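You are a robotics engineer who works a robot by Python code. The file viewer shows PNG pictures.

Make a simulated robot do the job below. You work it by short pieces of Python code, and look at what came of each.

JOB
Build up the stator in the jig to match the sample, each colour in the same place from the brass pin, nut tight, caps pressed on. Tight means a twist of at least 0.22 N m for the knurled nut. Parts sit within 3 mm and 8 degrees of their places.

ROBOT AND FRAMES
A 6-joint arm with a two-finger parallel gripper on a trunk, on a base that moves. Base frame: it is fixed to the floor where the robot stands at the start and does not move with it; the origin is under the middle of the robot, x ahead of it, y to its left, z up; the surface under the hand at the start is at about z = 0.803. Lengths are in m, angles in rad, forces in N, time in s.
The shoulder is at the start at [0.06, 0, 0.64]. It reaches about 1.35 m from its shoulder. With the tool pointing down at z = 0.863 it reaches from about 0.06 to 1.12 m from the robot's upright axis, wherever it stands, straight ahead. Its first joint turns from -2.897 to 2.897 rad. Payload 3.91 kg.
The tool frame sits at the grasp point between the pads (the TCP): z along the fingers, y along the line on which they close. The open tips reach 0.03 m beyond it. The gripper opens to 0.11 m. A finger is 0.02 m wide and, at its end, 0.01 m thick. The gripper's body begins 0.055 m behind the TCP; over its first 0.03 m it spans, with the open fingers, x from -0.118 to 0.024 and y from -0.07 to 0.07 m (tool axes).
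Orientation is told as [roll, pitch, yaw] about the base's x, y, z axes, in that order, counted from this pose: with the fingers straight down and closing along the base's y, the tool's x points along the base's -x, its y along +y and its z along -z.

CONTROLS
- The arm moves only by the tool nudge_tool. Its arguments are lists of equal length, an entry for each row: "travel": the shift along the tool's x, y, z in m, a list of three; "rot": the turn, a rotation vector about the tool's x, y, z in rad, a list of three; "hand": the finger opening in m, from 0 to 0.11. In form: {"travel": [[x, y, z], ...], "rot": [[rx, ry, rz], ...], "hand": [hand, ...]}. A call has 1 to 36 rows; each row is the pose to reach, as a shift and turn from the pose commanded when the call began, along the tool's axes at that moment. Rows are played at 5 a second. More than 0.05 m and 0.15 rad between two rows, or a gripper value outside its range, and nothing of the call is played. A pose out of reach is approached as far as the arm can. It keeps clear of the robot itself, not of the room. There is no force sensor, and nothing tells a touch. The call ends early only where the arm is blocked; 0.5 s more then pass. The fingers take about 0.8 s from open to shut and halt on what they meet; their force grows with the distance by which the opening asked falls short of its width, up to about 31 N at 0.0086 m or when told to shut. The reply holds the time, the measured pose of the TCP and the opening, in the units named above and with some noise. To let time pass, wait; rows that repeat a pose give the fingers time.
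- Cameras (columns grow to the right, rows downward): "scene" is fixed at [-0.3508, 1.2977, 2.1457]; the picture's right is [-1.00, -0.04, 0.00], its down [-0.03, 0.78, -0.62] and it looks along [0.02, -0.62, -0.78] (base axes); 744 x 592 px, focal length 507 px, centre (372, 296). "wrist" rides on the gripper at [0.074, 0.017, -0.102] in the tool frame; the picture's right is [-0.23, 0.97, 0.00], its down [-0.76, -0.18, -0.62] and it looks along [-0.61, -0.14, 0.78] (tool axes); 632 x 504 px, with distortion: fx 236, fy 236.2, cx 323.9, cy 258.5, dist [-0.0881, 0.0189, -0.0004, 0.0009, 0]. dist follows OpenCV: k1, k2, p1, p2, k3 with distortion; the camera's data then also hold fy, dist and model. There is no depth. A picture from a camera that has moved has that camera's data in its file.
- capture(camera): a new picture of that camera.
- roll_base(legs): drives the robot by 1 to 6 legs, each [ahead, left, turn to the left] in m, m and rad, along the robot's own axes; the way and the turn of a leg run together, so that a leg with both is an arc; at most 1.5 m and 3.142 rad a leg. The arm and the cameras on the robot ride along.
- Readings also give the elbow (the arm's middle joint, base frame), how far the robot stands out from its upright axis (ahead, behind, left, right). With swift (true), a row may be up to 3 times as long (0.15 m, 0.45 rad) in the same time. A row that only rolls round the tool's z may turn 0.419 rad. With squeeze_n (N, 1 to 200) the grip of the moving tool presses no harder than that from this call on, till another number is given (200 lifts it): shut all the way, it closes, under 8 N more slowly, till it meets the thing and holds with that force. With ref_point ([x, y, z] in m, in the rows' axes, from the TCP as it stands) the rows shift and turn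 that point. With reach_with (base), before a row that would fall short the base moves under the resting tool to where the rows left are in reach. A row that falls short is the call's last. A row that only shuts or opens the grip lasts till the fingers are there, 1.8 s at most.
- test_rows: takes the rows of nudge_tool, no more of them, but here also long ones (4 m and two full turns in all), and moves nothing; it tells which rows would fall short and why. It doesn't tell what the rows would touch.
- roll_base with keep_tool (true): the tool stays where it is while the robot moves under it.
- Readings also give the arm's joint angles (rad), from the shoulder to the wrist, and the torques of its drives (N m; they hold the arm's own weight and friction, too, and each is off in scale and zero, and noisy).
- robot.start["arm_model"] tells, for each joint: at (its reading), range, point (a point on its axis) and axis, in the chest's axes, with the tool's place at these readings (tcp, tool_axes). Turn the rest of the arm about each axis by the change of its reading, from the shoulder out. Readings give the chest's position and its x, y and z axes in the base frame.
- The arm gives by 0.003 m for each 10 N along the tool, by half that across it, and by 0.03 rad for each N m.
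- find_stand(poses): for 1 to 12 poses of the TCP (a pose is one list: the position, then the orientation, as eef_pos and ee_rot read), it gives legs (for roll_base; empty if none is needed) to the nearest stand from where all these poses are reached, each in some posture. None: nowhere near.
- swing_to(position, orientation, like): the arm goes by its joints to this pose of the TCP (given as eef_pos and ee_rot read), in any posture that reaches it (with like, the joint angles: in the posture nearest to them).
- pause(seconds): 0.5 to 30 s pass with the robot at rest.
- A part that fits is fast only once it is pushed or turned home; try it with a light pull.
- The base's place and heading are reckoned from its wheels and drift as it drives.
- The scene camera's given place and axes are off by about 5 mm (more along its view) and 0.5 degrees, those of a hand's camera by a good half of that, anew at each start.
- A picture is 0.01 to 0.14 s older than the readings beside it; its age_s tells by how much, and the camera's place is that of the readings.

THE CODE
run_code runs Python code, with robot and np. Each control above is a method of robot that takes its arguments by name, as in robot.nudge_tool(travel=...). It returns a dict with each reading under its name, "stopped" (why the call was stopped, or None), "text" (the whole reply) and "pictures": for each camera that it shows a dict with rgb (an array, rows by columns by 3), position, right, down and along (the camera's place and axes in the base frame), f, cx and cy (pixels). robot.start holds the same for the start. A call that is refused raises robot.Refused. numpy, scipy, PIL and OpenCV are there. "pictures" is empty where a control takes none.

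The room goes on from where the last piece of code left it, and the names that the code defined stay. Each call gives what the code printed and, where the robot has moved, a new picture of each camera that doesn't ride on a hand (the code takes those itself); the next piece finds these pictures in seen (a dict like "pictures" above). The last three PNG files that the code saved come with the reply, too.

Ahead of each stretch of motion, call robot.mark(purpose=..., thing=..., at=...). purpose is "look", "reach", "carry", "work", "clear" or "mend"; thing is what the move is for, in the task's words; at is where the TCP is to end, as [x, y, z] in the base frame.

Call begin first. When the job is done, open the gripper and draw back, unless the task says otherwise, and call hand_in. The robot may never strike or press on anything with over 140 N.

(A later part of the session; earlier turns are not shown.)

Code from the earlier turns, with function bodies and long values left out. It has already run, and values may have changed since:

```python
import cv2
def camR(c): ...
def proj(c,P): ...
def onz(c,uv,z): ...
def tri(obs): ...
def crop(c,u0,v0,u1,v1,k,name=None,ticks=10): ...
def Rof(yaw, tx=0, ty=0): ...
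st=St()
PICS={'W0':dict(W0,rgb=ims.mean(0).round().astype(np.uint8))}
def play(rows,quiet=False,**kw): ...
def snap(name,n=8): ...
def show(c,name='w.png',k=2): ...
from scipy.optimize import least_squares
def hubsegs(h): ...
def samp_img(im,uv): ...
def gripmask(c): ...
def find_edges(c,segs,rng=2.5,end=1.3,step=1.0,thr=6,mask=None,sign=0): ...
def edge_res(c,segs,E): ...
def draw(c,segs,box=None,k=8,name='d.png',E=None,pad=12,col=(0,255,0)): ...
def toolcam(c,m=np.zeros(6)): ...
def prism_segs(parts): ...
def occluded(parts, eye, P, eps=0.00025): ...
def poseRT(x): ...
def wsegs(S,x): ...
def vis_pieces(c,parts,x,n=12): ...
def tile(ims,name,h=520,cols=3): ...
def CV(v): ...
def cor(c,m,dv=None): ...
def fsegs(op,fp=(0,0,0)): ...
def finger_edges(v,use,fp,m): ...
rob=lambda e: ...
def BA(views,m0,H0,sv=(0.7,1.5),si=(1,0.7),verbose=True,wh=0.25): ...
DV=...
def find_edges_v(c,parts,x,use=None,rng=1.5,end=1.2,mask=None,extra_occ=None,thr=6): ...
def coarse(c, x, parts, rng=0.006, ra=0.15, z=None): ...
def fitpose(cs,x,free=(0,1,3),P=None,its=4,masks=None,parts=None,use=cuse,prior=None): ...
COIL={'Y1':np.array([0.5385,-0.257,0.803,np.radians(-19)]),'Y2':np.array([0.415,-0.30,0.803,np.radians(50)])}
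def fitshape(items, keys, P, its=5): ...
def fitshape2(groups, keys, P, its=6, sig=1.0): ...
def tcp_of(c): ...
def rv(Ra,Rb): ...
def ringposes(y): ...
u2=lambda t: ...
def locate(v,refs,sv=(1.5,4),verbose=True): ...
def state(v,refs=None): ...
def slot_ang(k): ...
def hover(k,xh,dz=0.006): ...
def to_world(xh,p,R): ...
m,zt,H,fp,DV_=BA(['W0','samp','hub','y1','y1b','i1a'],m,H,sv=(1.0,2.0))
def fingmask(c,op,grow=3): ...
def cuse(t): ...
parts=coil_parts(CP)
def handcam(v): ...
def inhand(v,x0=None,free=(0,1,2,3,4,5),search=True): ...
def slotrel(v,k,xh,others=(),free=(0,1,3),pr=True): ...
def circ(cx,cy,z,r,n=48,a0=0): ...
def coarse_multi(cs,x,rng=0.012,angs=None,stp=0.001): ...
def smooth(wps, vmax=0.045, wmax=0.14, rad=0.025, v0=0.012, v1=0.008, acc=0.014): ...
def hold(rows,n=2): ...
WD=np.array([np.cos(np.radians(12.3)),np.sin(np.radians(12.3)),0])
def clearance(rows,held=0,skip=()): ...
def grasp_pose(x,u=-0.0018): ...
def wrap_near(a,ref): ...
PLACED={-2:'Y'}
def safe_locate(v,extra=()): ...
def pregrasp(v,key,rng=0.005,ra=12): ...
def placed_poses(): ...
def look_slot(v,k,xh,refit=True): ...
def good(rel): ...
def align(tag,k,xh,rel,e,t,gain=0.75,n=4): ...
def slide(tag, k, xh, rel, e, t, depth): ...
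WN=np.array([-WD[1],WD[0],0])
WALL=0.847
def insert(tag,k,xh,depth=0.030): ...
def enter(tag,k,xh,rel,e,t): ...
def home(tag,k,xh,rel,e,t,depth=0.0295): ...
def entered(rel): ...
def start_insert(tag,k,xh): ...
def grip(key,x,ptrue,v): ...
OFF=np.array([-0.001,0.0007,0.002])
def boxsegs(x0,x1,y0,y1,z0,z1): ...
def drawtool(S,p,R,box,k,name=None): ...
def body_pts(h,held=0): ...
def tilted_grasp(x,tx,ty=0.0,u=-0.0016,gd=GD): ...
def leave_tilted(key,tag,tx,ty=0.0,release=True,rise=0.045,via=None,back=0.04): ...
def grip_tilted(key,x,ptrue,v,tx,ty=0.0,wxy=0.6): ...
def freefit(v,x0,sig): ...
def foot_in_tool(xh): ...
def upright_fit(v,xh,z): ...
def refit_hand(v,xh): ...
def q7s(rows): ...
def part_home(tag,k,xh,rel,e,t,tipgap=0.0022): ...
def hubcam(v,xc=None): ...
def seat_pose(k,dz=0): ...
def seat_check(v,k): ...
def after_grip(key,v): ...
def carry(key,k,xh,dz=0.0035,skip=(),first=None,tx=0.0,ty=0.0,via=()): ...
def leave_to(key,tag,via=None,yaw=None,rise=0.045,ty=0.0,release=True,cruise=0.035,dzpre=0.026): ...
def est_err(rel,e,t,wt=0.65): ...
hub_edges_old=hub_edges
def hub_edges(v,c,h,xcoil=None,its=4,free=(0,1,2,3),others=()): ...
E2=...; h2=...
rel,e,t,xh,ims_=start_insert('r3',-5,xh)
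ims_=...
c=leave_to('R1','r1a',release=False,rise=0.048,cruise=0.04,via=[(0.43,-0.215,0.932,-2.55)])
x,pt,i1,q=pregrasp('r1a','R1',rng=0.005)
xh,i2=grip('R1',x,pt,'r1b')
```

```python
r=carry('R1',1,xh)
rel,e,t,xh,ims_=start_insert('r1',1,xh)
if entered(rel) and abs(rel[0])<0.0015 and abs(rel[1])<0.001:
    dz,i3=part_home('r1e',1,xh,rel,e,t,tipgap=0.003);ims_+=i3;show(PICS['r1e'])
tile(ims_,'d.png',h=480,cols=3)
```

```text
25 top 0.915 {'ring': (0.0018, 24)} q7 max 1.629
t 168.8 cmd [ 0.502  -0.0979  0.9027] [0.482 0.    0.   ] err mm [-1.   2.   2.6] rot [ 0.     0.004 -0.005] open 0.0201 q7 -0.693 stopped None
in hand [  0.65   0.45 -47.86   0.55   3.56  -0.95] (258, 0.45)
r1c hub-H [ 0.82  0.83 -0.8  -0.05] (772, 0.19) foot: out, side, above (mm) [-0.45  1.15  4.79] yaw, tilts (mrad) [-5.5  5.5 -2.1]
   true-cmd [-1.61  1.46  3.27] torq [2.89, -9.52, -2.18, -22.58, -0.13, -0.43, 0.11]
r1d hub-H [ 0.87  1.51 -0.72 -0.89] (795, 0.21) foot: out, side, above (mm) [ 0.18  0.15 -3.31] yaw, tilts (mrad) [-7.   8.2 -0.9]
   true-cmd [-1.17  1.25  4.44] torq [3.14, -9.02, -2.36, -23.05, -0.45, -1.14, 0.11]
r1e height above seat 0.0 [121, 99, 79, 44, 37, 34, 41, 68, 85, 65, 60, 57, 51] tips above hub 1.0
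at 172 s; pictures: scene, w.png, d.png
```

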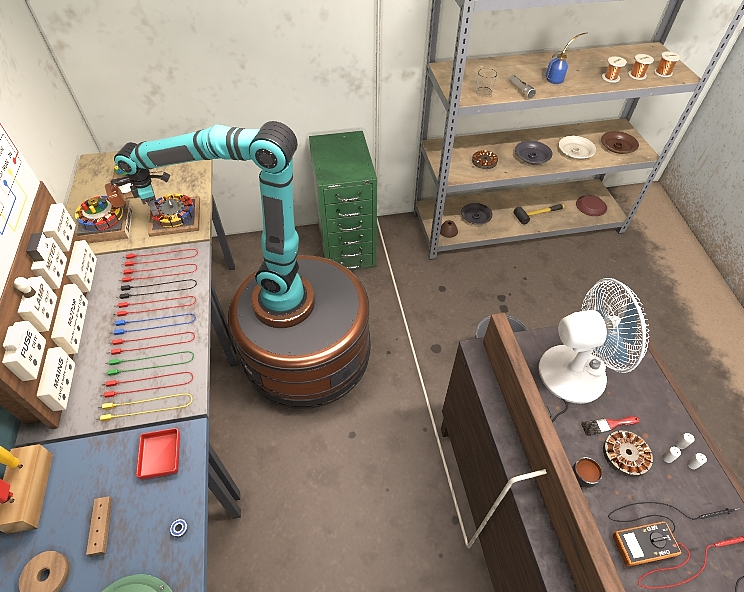

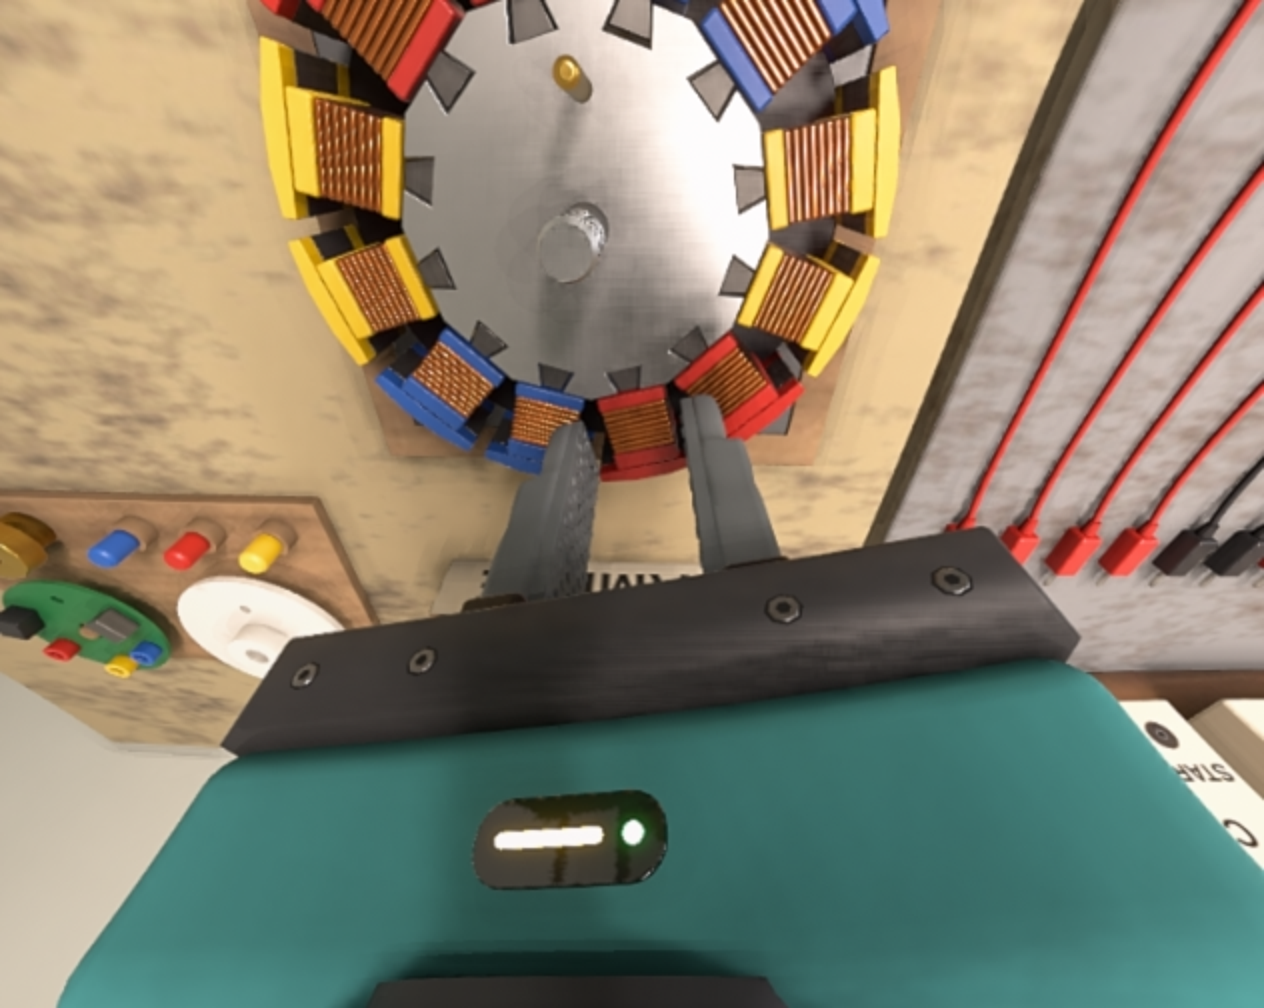

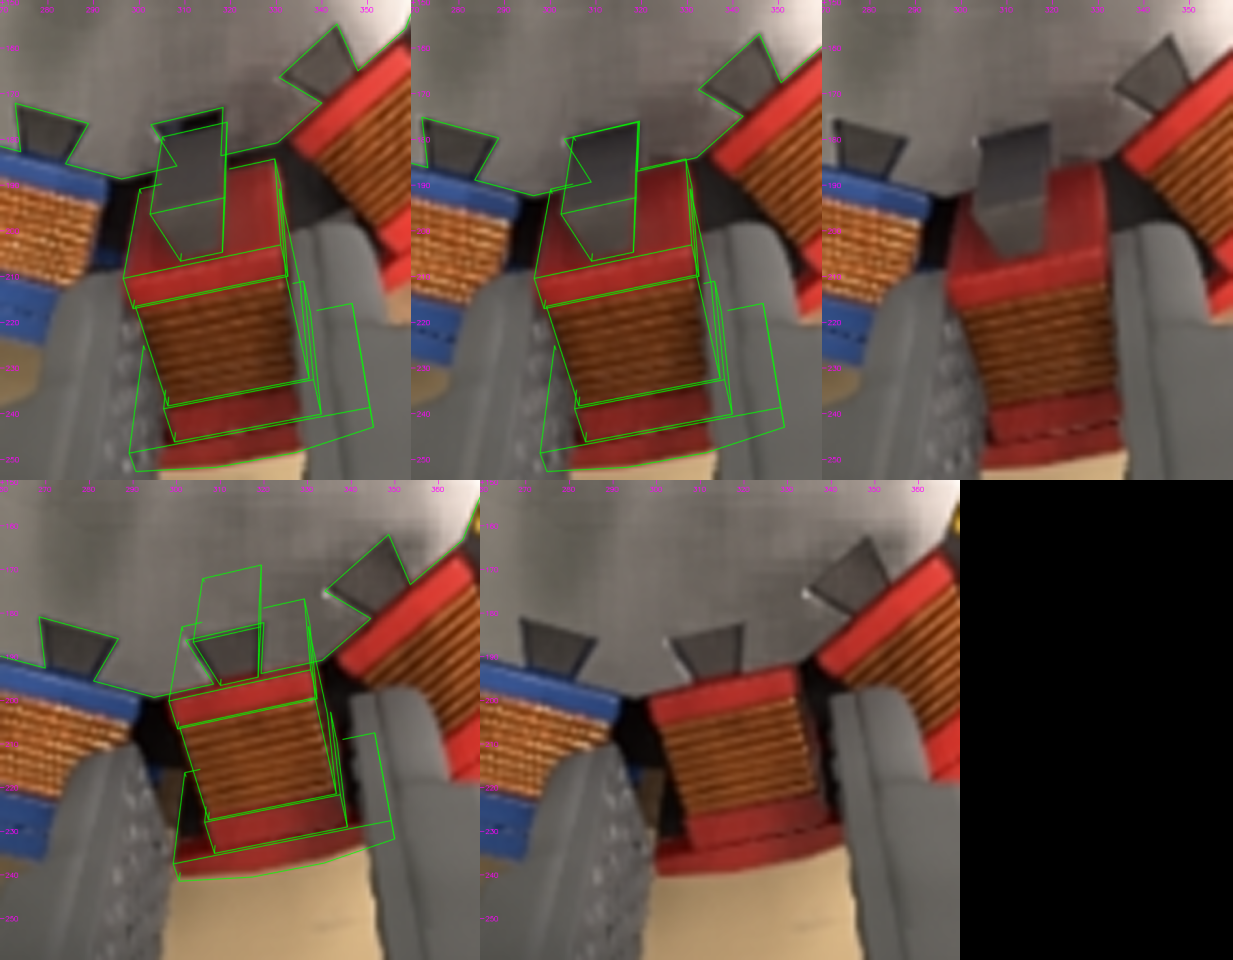

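```python
PLACED[1]='R'
HC={v:hubcam(v)[0] for v in('r1e','r3e')}
for v,k_ in(('r1c',1),('r3c',-5),('b4c2',-1)): HC[v]=hubcam(v,seat_pose(k_,0.032))[0]
top=lambda t_:t_[1]=='top' and cuse(t_)
for k_ in range(-6,6):
    vs=[v for v in HC if not(k_==1 and v!='r1e') and not(k_==-5 and v in('r3c','b4c2')) and not(k_==-1 and v=='b4c2')]
    s0=seat_pose(k_);x_,Es,q_=fitpose([HC[v] for v in vs],s0,free=(0,1,2,3),masks=[gripmask(HC[v]) for v in vs],use=top,its=6)
    e_=np.array([np.cos(s0[3]),np.sin(s0[3])]);d_=x_-s0;print(k_,PLACED[k_],'out %.1f side %.1f up %.1f mm, yaw %.1f deg'%(d_[:2]@e_*1e3,(d_[1]*e_[0]-d_[0]*e_[1])*1e3,d_[2]*1e3,np.degrees(d_[3])),q_)
tile([crop(PICS['y3a'],340,0,580,160,4,ticks=20),crop(PICS['y3b'],520,240,632,420,6,ticks=20),crop(PICS['b3a'],125,215,255,320,7,ticks=20),crop(PICS['b3b'],80,215,255,340,6,ticks=20)],'c0.png',h=560,cols=2)
tile([crop(PICS['y4a'],420,20,600,195,5,ticks=20),crop(PICS['r4a'],480,220,632,370,6,ticks=20),crop(PICS['b1a'],435,0,632,125,6,ticks=20),crop(PICS['r1e'],0,245,180,345,6,ticks=20)],'c1.png',h=520,cols=2)
tile([crop(PICS['r1a'],200,0,460,170,4,ticks=20),crop(PICS['r1b'],200,0,480,170,4,ticks=20),crop(PICS['b3a'],20,330,130,420,8,ticks=20),crop(PICS['b1b'],435,0,632,125,6,ticks=20)],'c2.png',h=520,cols=2)
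```

```text
-6 B out 0.9 side 0.1 up -0.6 mm, yaw -0.4 deg (570, 0.53)
-5 R out 0.1 side 0.4 up -0.8 mm, yaw -0.6 deg (257, 0.58)
-4 R out 0.4 side 0.2 up -0.0 mm, yaw -0.3 deg (973, 0.6)
-3 Y out -0.1 side 0.3 up -0.5 mm, yaw -0.3 deg (1476, 0.38)
-2 Y out 1.0 side 0.1 up -0.5 mm, yaw 0.5 deg (1356, 0.35)
-1 B out 0.9 side -0.1 up -0.8 mm, yaw -0.2 deg (1049, 0.4)
0 B out 0.1 side -0.2 up -1.1 mm, yaw 0.9 deg (644, 0.27)
1 R out -0.1 side -0.4 up -1.4 mm, yaw 1.1 deg (160, 0.38)
2 R out 0.5 side -0.2 up -0.9 mm, yaw 0.5 deg (1126, 0.56)
3 Y out -0.2 side -0.3 up -0.4 mm, yaw -0.9 deg (1510, 0.46)
4 Y out 0.0 side -0.4 up -0.9 mm, yaw 0.0 deg (1360, 0.57)
5 B out 0.9 side 0.4 up -2.4 mm, yaw -0.3 deg (1085, 0.53)
at 172 s; pictures: c0.png, c1.png, c2.png
```

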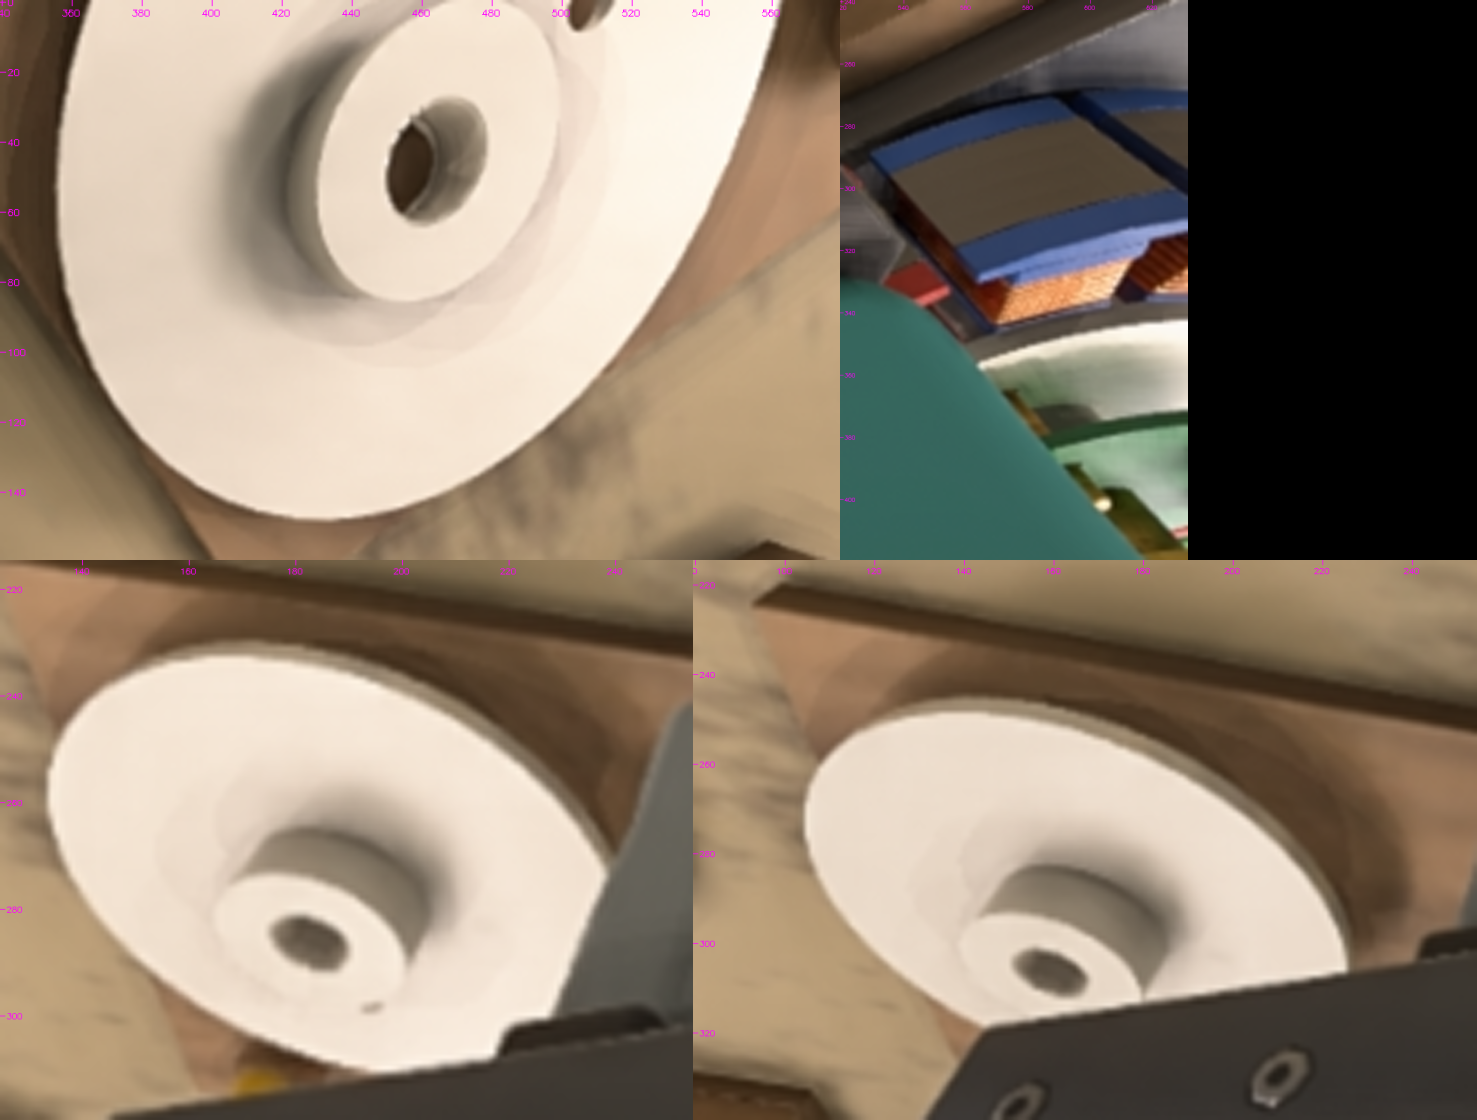

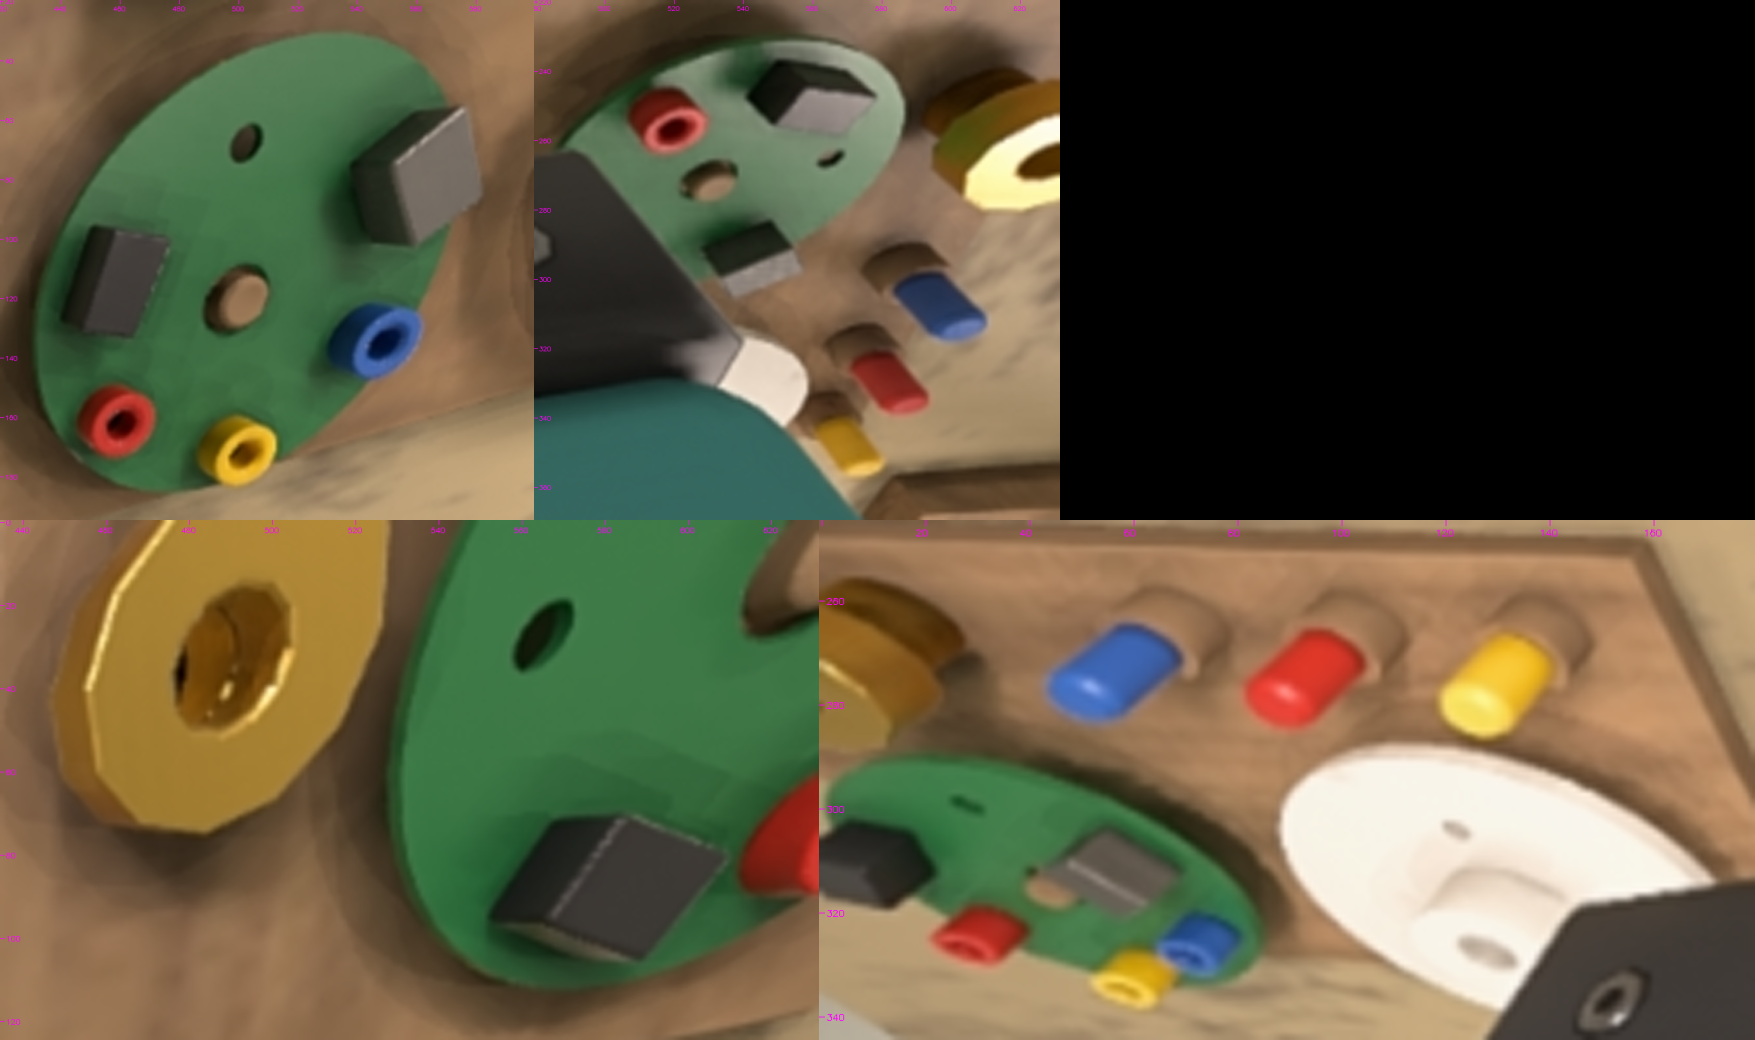

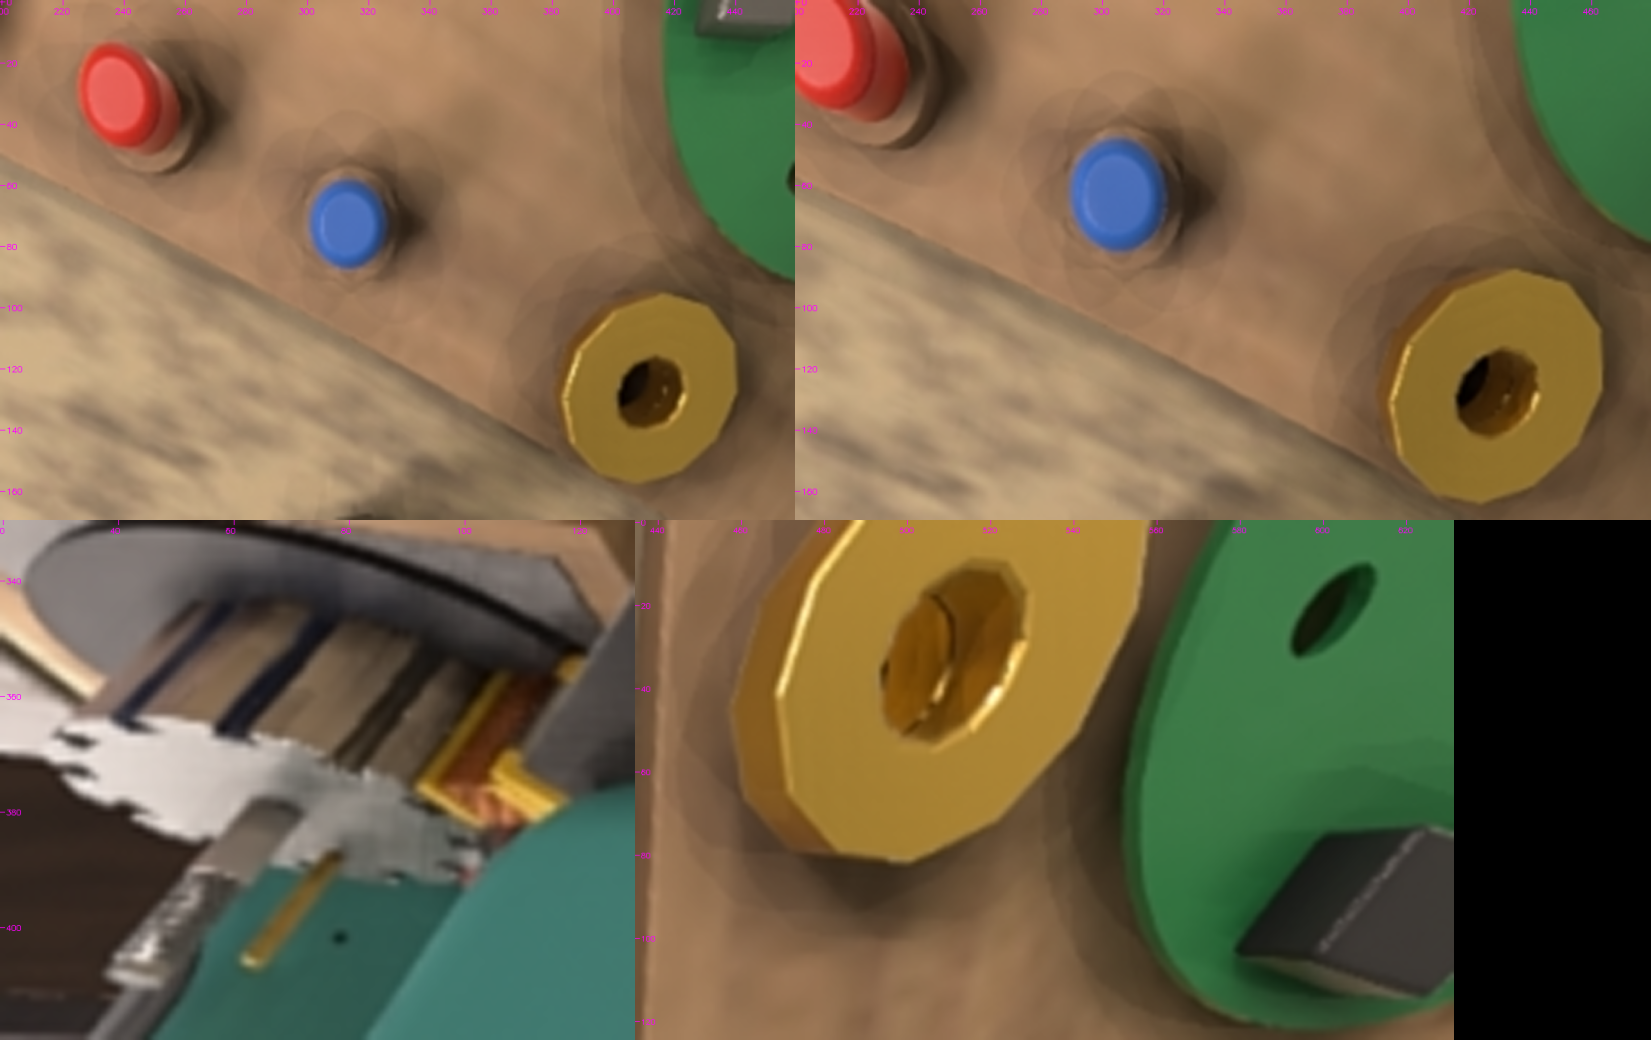

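```python
def circ_edges(c,sg,rng=2.0,thr=5,mask=None,arc=None):
    E=find_edges(c,sg,rng=rng,end=0.2,step=1.0,thr=thr,mask=mask)
    return E
def fit_circle(cs,y,n=24,its=5,rng=2.5,free=(0,1,2,3),masks=None,thr=5,poly=None,side=None):
    y=np.array(y,float);free=list(free)
    for it in range(its):
        Es=[circ_edges(c,circ(*y,n=n),rng=rng if it<2 else 1.3,mask=masks[i] if masks else gripmask(c),thr=thr) for i,c in enumerate(cs)]
        if side:
            for i,(c,E) in enumerate(zip(cs,Es)):
                P=circ(*y,n=n)[E[:,0].astype(int)].mean(1)[:,:2]-y[:2];d=c['position'][:2]-y[:2];Es[i]=E[side*(P@d)/np.linalg.norm(d)/y[3]>-0.1]
        def f(d):
            z=y.copy();z[free]+=d*1e-3;return np.concatenate([rob(edge_res(c,circ(*z,n=n),E)/0.3) for c,E in zip(cs,Es)])
        s=least_squares(f,np.zeros(len(free)));y[free]+=s.x*1e-3
    return y,Es,(len(s.fun),round(float(np.median(abs(s.fun)))*0.3*1.48,2))
for v,k_ in(('y2c',4),('r2c',-4),('b3c',-6),('y3c',3),('b1c',0)): HC[v]=hubcam(v,seat_pose(k_,0.032))[0]
HC['hub']=hubcam('hub')[0];DV['hub']=DV_['hub']
o=[]
for v in HC:
    c=HC[v];pa=H[3]+np.radians(195);pc=H[:2]+0.028*np.array([np.cos(pa),np.sin(pa)])
    sg=np.concatenate([circ(H[0],H[1],H[2],0.006,24),circ(H[0],H[1],H[2]+0.038,0.006,24),circ(*pc,H[2],0.002,12),circ(*pc,H[2]+0.028,0.002,12)])
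    o.append(draw(c,sg,k=6,name=None,pad=8))
tile(o,'d.png',h=380,cols=4)
```

```text
at 172 s; pictures: d.png
```

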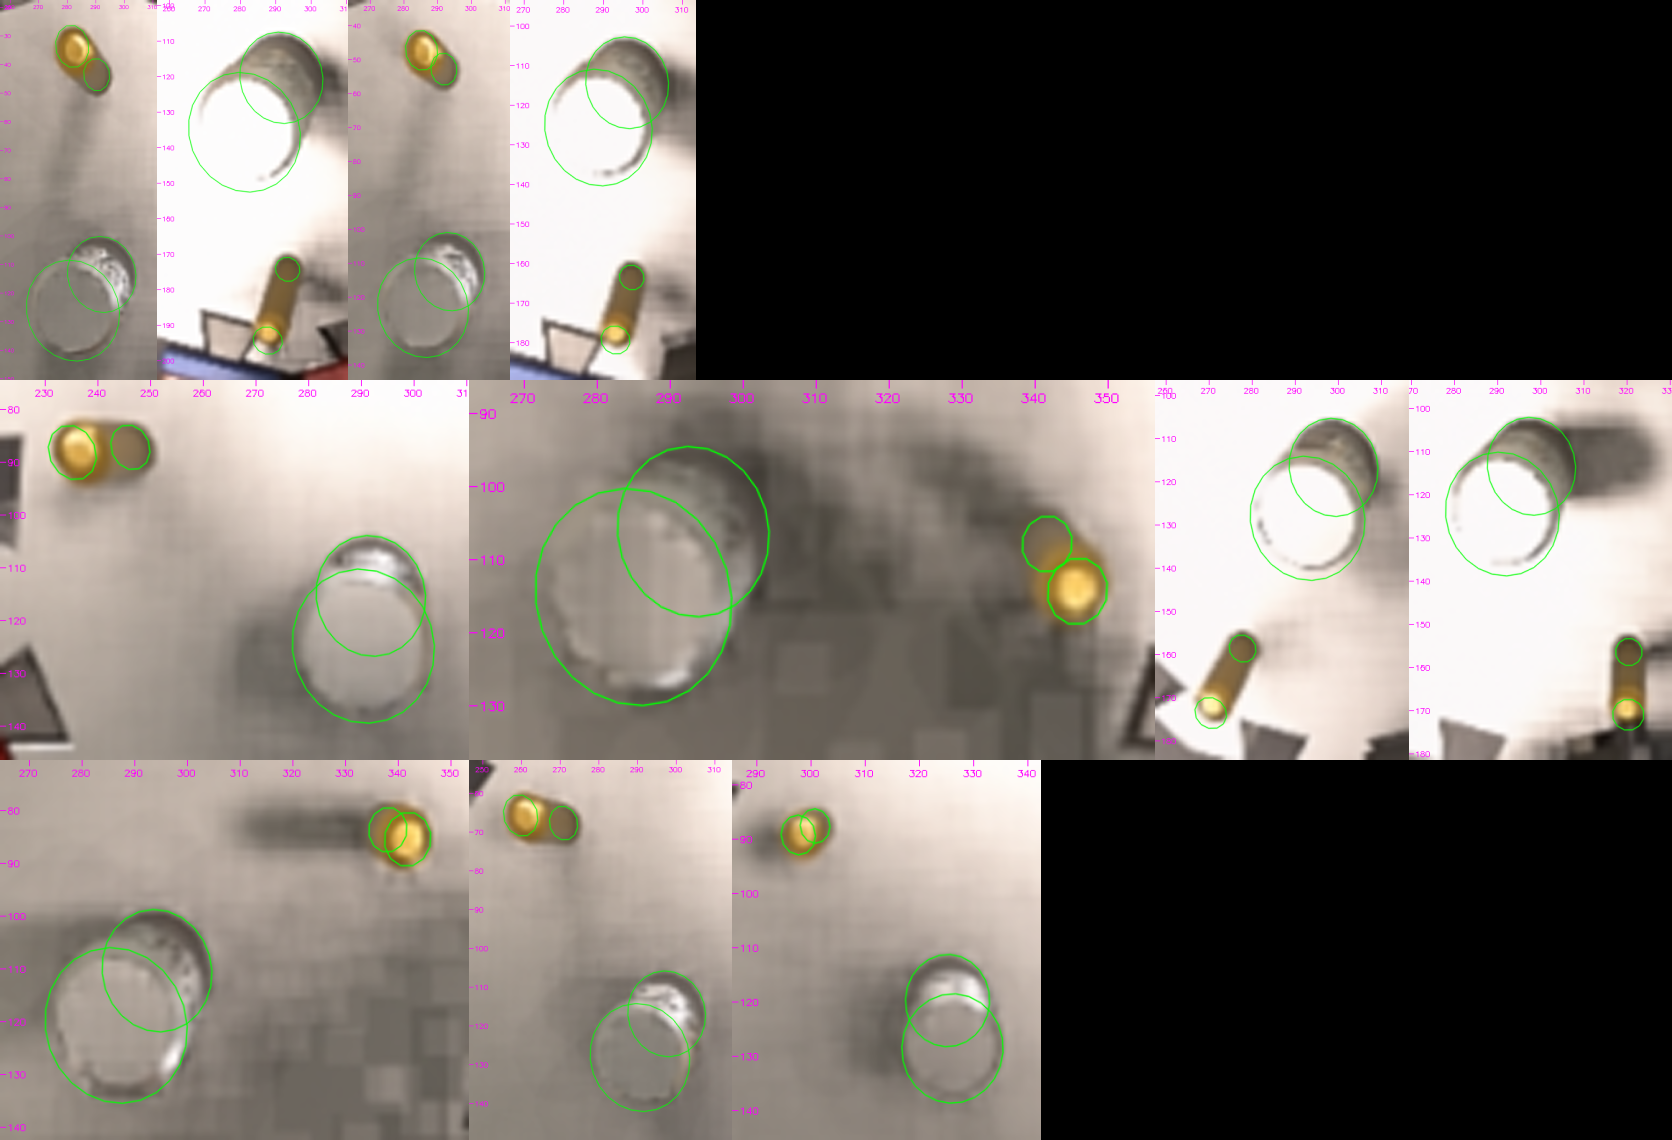

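```python
def T(*obs):
    p,e=tri([(CV(v),uv) for v,uv in obs]);return p,max(np.abs(x).max() for x in e)
for nm,obs in {
'disc hole':[('y3a',(464,45.5)),('b3a',(182.5,286.3)),('b3b',(159,306.5)),('samp',(192.7,221.3)),('W0',(302,216.5))],
'disc pin':[('b3a',(194.3,298.3)),('samp',(179.2,202.8)),('W0',(295.6,202.6)),('r1e',(122.2,304))],
'board pin':[('y4a',(502.5,67.5)),('r4a',(565.3,265.2)),('b1a',(565.3,27)),('r1a',(462.7,56.7)),('samp',(141.3,245.8))],
'board centre':[('y4a',(499.5,120.3)),('r4a',(530,271.3)),('samp',(156.6,257.3)),('W0',(255.6,234.8))],
'red socket':[('y4a',(460.5,162.5)),('r4a',(520.5,256.7)),('W0',(249,246.3)),('samp',(156,273.3))],
'yel socket':[('y4a',(502.5,172)),('W0',(263.4,246.9)),('samp',(172.6,271.6)),('b3a',(314.7,274))],
'blue socket':[('y4a',(550.5,134.3)),('W0',(269.9,237.2)),('samp',(171.9,257.3))],
'nut':[('r1a',(412.3,127.7)),('r1b',(429.3,127.5)),('b1a',(490.8,33)),('samp',(113.2,228.6)),('W0',(236.6,209))],
'blue cap':[('r1a',(313.3,72.3)),('r1b',(304,63)),('r4a',(604,313.3)),('samp',(130.3,202.5))],
'red cap':[('r1a',(237.3,30)),('r4a',(587.7,334.5)),('samp',(143.5,184.5)),('W0',(280,186.5))],
'yel cap':[('r4a',(575.5,353.3)),('samp',(159.7,164)),('W0',(298.6,177.5))]}.items():
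    p,e_=T(*obs);print(nm,p.round(4),e_)
```

```text
disc hole [ 0.7    -0.2726  0.838 ] 2.1
disc pin [ 0.6725 -0.2792  0.8262] 1.0
board pin [ 0.6986 -0.3924  0.8244] 2.8
board centre [ 0.7256 -0.3866  0.8248] 1.8
red socket [ 0.7471 -0.4097  0.8313] 2.8
yel socket [ 0.7567 -0.3787  0.8316] 0.8
blue socket [ 0.735  -0.355   0.8319] 0.3
nut [ 0.6573 -0.3963  0.8314] 1.5
blue cap [ 0.6406 -0.3356  0.8331] 4.6
red cap [ 0.6318 -0.2969  0.833 ] 4.0
yel cap [ 0.6228 -0.2584  0.8334] 2.6
at 172 s; pictures: none, as the robot has not moved
```

```python
COIL.clear()
TRAY={'disc':(0.700,-0.273,0.05,0.839),'board':(0.726,-0.387,0.045,0.835),'nut':(0.657,-0.396,0.018,0.833),'bcap':(0.6406,-0.3356,0.009,0.835),'rcap':(0.632,-0.297,0.009,0.835),'ycap':(0.623,-0.258,0.009,0.835)}
STACK={}
def clearance(rows,held=None,skip=()):
    pa=H[3]+np.radians(195)
    obs={'stud':(H[0],H[1],0.007,0.891),'pin':(H[0]+0.028*np.cos(pa),H[1]+0.028*np.sin(pa),0.003,0.882),'ring':(H[0],H[1],0.079,0.855),'sample':(0.690,-0.062,0.082,0.890),'sample top':(0.690,-0.062,0.045,0.935)}
    obs.update(TRAY);obs.update(STACK);out={}
    dense=[(a[0]+(b[0]-a[0])*t,a[1]+(b[1]-a[1])*t,b[2]) for a,b in zip([(st.p,st.o,st.h)]+rows[:-1],rows) for t in(0.25,0.5,0.75,1)]
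    for i,(p,o,h) in enumerate(dense):
        B=body_pts(h if held is None else held[2])
        if held is not None: B=np.vstack([B,[[f*held[0]*np.cos(a),f*held[0]*np.sin(a),held[1]] for a in np.arange(0,6.28,0.2) for f in(1,0.75,0.5,0.25)]])
        W=p+OFF+B@Rof(*o).T;d={'wall':WALL-(W@WD).max()}
        d['panel']=np.maximum(-0.055-W@WN,0.59-W@WD).min()
        for k,(x,y,r_,z) in obs.items():
            if k not in skip: d[k]=np.maximum(np.hypot(W[:,0]-x,W[:,1]-y)-r_,W[:,2]-z).min()
        for k,v in d.items():
            if v<out.get(k,(0.015,))[0]: out[k]=(round(float(v),4),i//4)
    return out
yaw=np.radians(13.5);pre=np.array([0.701,-0.273,0.838+0.018+0.03-0.002])
rows=hold(smooth([(st.p+[0,0,0.04],st.o.copy(),0.034),(pre+[-0.02,0.012,0.035],yaw,0.052),(pre,yaw,0.052)]),2);print(clearance(rows))
robot.mark(purpose='reach',thing='white disc',at=[0.700,-0.273,0.858])
r=play(rows);c=snap('da',20);show(c);safe_locate('da');crop(c,230,110,420,290,6,'c0.png');
```

```text
{'ring': (0.0037, 0)}
t 175.0 cmd [ 0.701 -0.273  0.884] [0.236 0.    0.   ] err mm [0.5 1.6 3.3] rot [0.001 0.002 0.   ] open 0.0514 q7 -0.637 stopped None
no texture need at least one array to concatenate
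at 175 s; pictures: scene, w.png, c0.png
```

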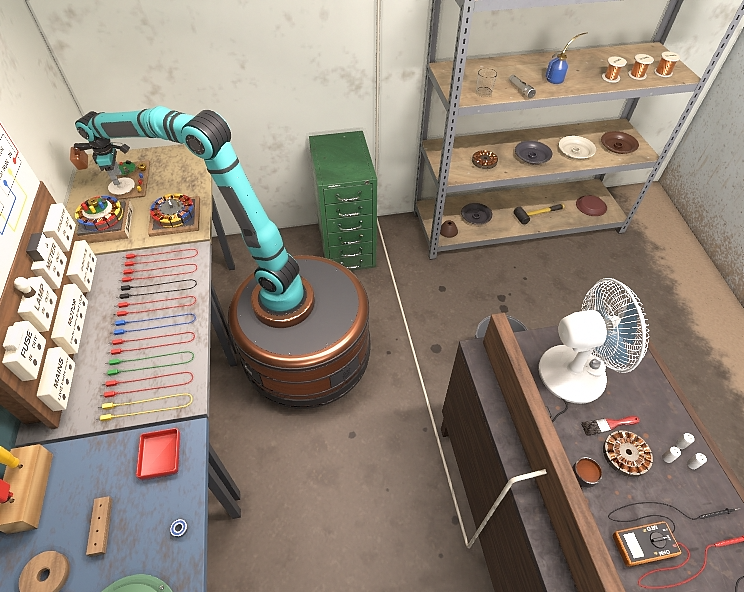

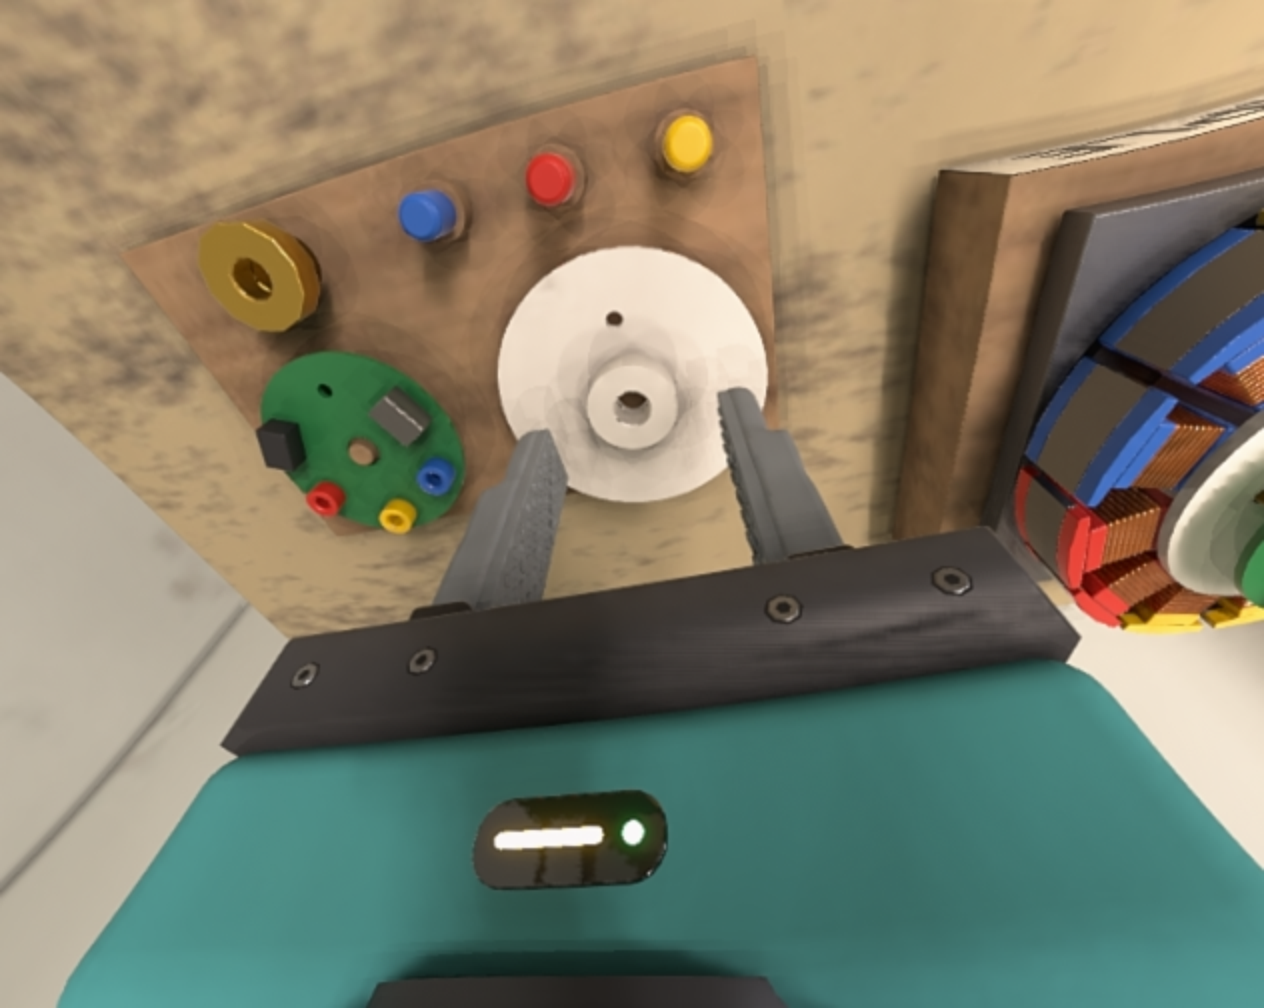

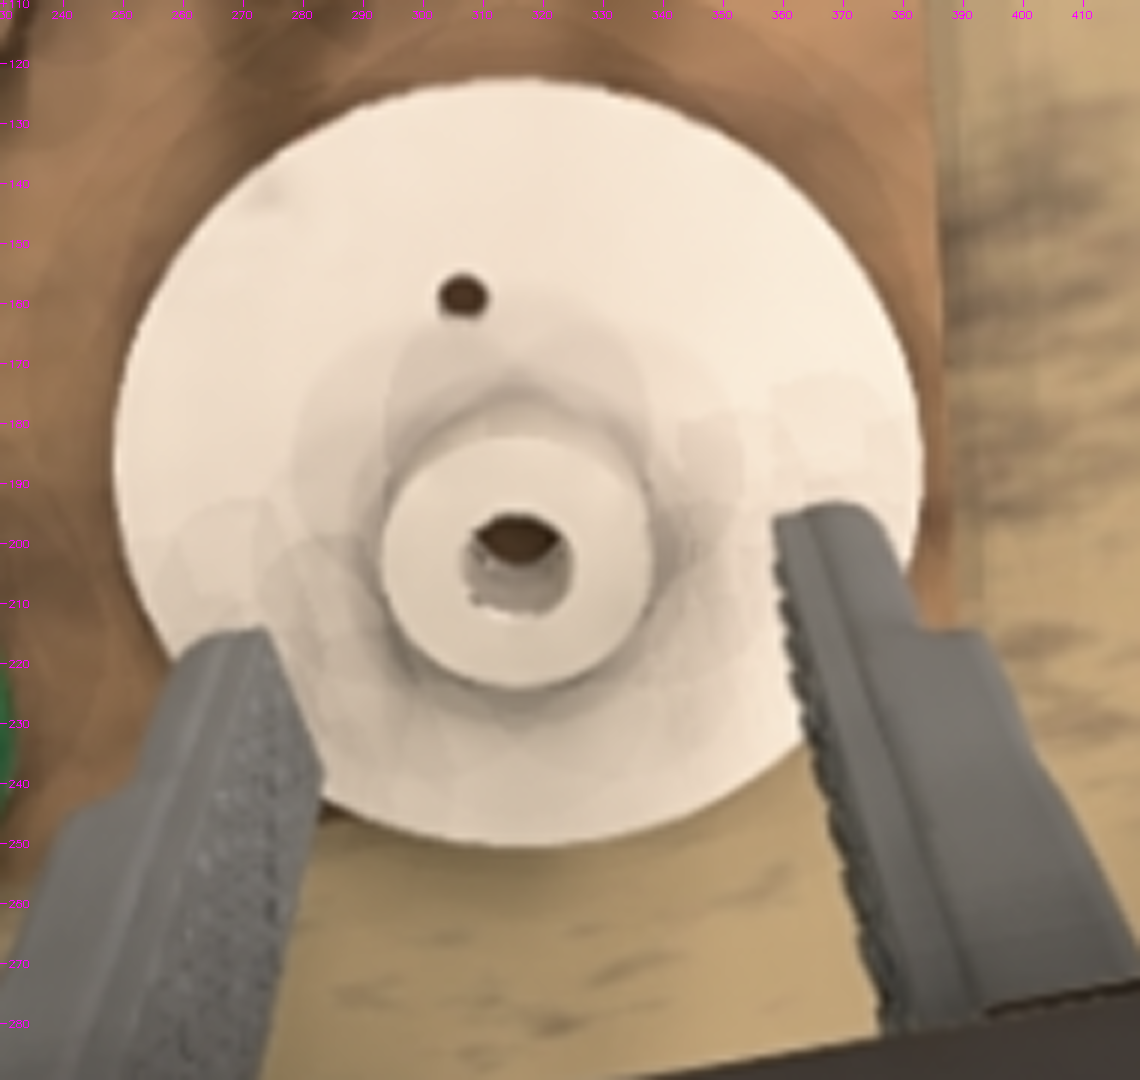

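```python
CIRC={'drim':[0.700,-0.2726,0.826,0.051],'dboss':[0.700,-0.2726,0.838,0.016],'dhole':[0.700,-0.2726,0.838,0.0065],'dpin':[0.6727,-0.279,0.826,0.003],
'brim':[0.726,-0.3866,0.8248,0.0425],'bpin':[0.6986,-0.3924,0.8248,0.003],'sr':[0.7475,-0.4097,0.8315,0.003],'sy':[0.7567,-0.3787,0.8315,0.003],'sb':[0.735,-0.355,0.8315,0.003]}
VIEWS=['da','y3a','y3b','b3a','b3b','samp','W0','r1a','r1b','b1a','b1b','y4a','y4b','r3a','r3b']
def bodymask(c):
    mk=np.ones((504,632),np.uint8);cv2.fillPoly(mk,[np.array([[0,504],[20,490],[105,370],[140,312],[495,257],[546,315],[632,430],[632,504]])],0)
    t=toolcam(c,m);op=c['read']['opening']
    for s in(-1,1):
        Q=np.array([[x,s*(op/2+y),z] for x in(-0.0105,0.0105) for y,z in((0.0005,0.0305),(0.0115,0.0305),(0.0005,-0.055),(0.022,-0.055),(0.019,0.012))])
        cv2.fillConvexPoly(mk,cv2.convexHull(proj(t,Q).round().astype(np.int32)),0)
    return cv2.erode(mk,np.ones((5,5),np.uint8))
def cedges(c,y,mk,rng,far_only=False,n=None):
    n=n or(64 if y[3]>0.02 else 24 if y[3]>0.005 else 10);sg=circ(*y,n=n)
    q=(sg[:,0]-c['position'])@camR(c).T
    if q[:,2].min()<0.03 or (np.hypot(q[:,0],q[:,1])/q[:,2]).min()>1.7: return np.zeros((0,7)),n
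    E=find_edges(c,sg,rng=rng,end=0.15,mask=mk,thr=5)
    if len(E): E=E[(np.hypot(q[:,0],q[:,1])/q[:,2])[E[:,0].astype(int)]<1.8]
    if far_only and len(E):
        P=sg[E[:,0].astype(int)].mean(1);d=P-c['position'];out=P[:,:2]-y[:2];out/=np.linalg.norm(out,axis=1,keepdims=True)
        E=E[(out*d[:,:2]).sum(1)/abs(d[:,2])>-0.02]
    return E,n
def cres(c,y,E):
    # distance in px from the edge points to the true circle
    if len(E)==0: return np.zeros(0)
    P=onz(c,E[:,2:4],y[2]);d=P[:,:2]-np.array(y[:2]);rr=np.linalg.norm(d,axis=1);Q=P.copy();Q[:,:2]=np.array(y[:2])+d/rr[:,None]*y[3]
    tt=np.c_[-d[:,1],d[:,0],0*rr]/rr[:,None];u=proj(c,Q);tv=proj(c,Q+tt*1e-4)-u;tv/=np.linalg.norm(tv,axis=1,keepdims=True)
    return (E[:,2]-u[:,0])*-tv[:,1]+(E[:,3]-u[:,1])*tv[:,0]
def unpack(y):
    y=y*1e-3;C={'drim':[y[0],y[1],y[2],y[3]],'dboss':[y[0],y[1],y[4],y[5]],'dhole':[y[0],y[1],y[4],y[6]],'dpin':[y[7],y[8],y[2],y[9]],
    'brim':[y[10],y[11],y[12],y[13]],'bpin':[y[14],y[15],y[12],y[16]]}
    return {k:np.array(v) for k,v in C.items()}
y=np.array([700,-272.6,826,51,838,16,6.5,672.7,-279,3,726,-386.6,824.8,42.5,698.6,-392.4,3.])
DV0={v:np.array(DV.get(v,np.zeros(6)),float) for v in VIEWS};DV0['da']=np.array([0,1.0,0.3,0,0,0]);dv=np.array([DV0[v] for v in VIEWS])
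SIG={v:np.array([0.4]*3+[1.2]*3) if v in('W0','samp','r1a','r1b','b1b') else np.array([1.2]*3+[3.]*3) for v in VIEWS}
MK={v:bodymask(PICS[v]) for v in VIEWS}
for it in range(5):
    C=unpack(y);cams=[cor(PICS[v],m,d) for v,d in zip(VIEWS,dv)]
    Es={(i,k):cedges(c,C[k],MK[VIEWS[i]],3.5 if it<2 else 1.5,far_only=k in('drim','brim','dboss'))[0] for i,c in enumerate(cams) for k in C if not(k in('dpin','bpin') and it<2)}
    Es={k:E for k,E in Es.items() if len(E)>4}
    def f(z):
        C=unpack(z[:17]);d=z[17:].reshape(-1,6);cams=[cor(PICS[v],m,q) for v,q in zip(VIEWS,d)]
        return np.concatenate([0.4*rob(cres(cams[i],C[k],E)/0.25) for (i,k),E in Es.items()]+[(d[i]-DV0[v])/SIG[v] for i,v in enumerate(VIEWS)]+[(z[:17]-y)/5])
    s=least_squares(f,np.r_[y,dv.ravel()],max_nfev=12);y=s.x[:17];dv=s.x[17:].reshape(-1,6)
CIRC=unpack(y);print({k:(v*1e3).round(2) for k,v in CIRC.items()},np.sqrt(np.diag(np.linalg.inv(s.jac.T@s.jac)))[:17].round(2))
for v,d in zip(VIEWS,dv): DV[v]=d;print(v,(d-DV0[v]).round(1),end='; ')
for a,b in(('drim','dpin'),('brim','bpin')): d=CIRC[b][:2]-CIRC[a][:2];print('\npin hole',np.hypot(*d).round(5),np.degrees(np.arctan2(d[1],d[0])).round(2))
o=[]
for v in('da','y3a','b3a','y4a'):
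    i=VIEWS.index(v);ks=[k for k in CIRC if (i,k) in Es];o.append(draw(CV(v),np.concatenate([circ(*CIRC[k]) for k in ks]),E=np.concatenate([Es[i,k] for k in ks]),k=4,name=None,box={'da':[120,110,400,280],'y3a':[340,0,580,160],'b3a':[120,215,370,320],'y4a':[420,20,632,195]}[v]))
tile(o,'d.png',h=480,cols=2)
```

```text
{'drim': array([ 700.99, -273.1 ,  826.47,   49.89]), 'dboss': array([ 700.99, -273.1 ,  838.35,   15.85]), 'dhole': array([ 700.99, -273.1 ,  838.35,    6.71]), 'dpin': array([ 673.21, -279.09,  826.47,    2.51]), 'brim': array([ 726.32, -385.86,  824.72,   41.77]), 'bpin': array([ 699.09, -392.  ,  824.72,    2.95])} [0.25 0.26 0.39 0.1  0.36 0.04 0.02 0.28 0.29 0.09 0.28 0.24 0.38 0.09
 0.25 0.23 0.02]
da [-0.8 -0.5 -0.2  1.7 -0.9  1.2]; y3a [ 0.6  0.4 -0.6 -0.7  2.2  0.5]; y3b [ 0.9  0.3 -0.2 -0.3  5.  -0.3]; b3a [-0.1 -0.2 -0.2 -0.7 -1.6  0.2]; b3b [-0.1 -0.4 -0.4 -0.3 -0.7  0.5]; samp [ 0.  -0.   0.  -0.1  0.   0. ]; W0 [ 0.  -0.  -0.   0.   0.1 -0.2]; r1a [-0.1  0.   0.2 -0.2 -0.4 -0.2]; r1b [ 0.1 -0.2 -0.1 -0.   0.2 -0.1]; b1a [-0.4  0.1 -0.1 -0.8 -1.6  1.1]; b1b [-0.1  0.1 -0.   0.   0.   0.1]; y4a [ 0.2  0.2  0.6 -0.7  1.9 -0.6]; y4b [ 0.1  0.3  0.4 -0.8  0.8 -0.2]; r3a [ 0.   0.4 -0.2 -1.1 -0.5 -0.3]; r3b [-0.   0.4 -0.  -1.6 -0.3 -0.5]; 
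pin hole 0.02841 -167.83

pin hole 0.02791 -167.29
at 175 s; pictures: d.png
```

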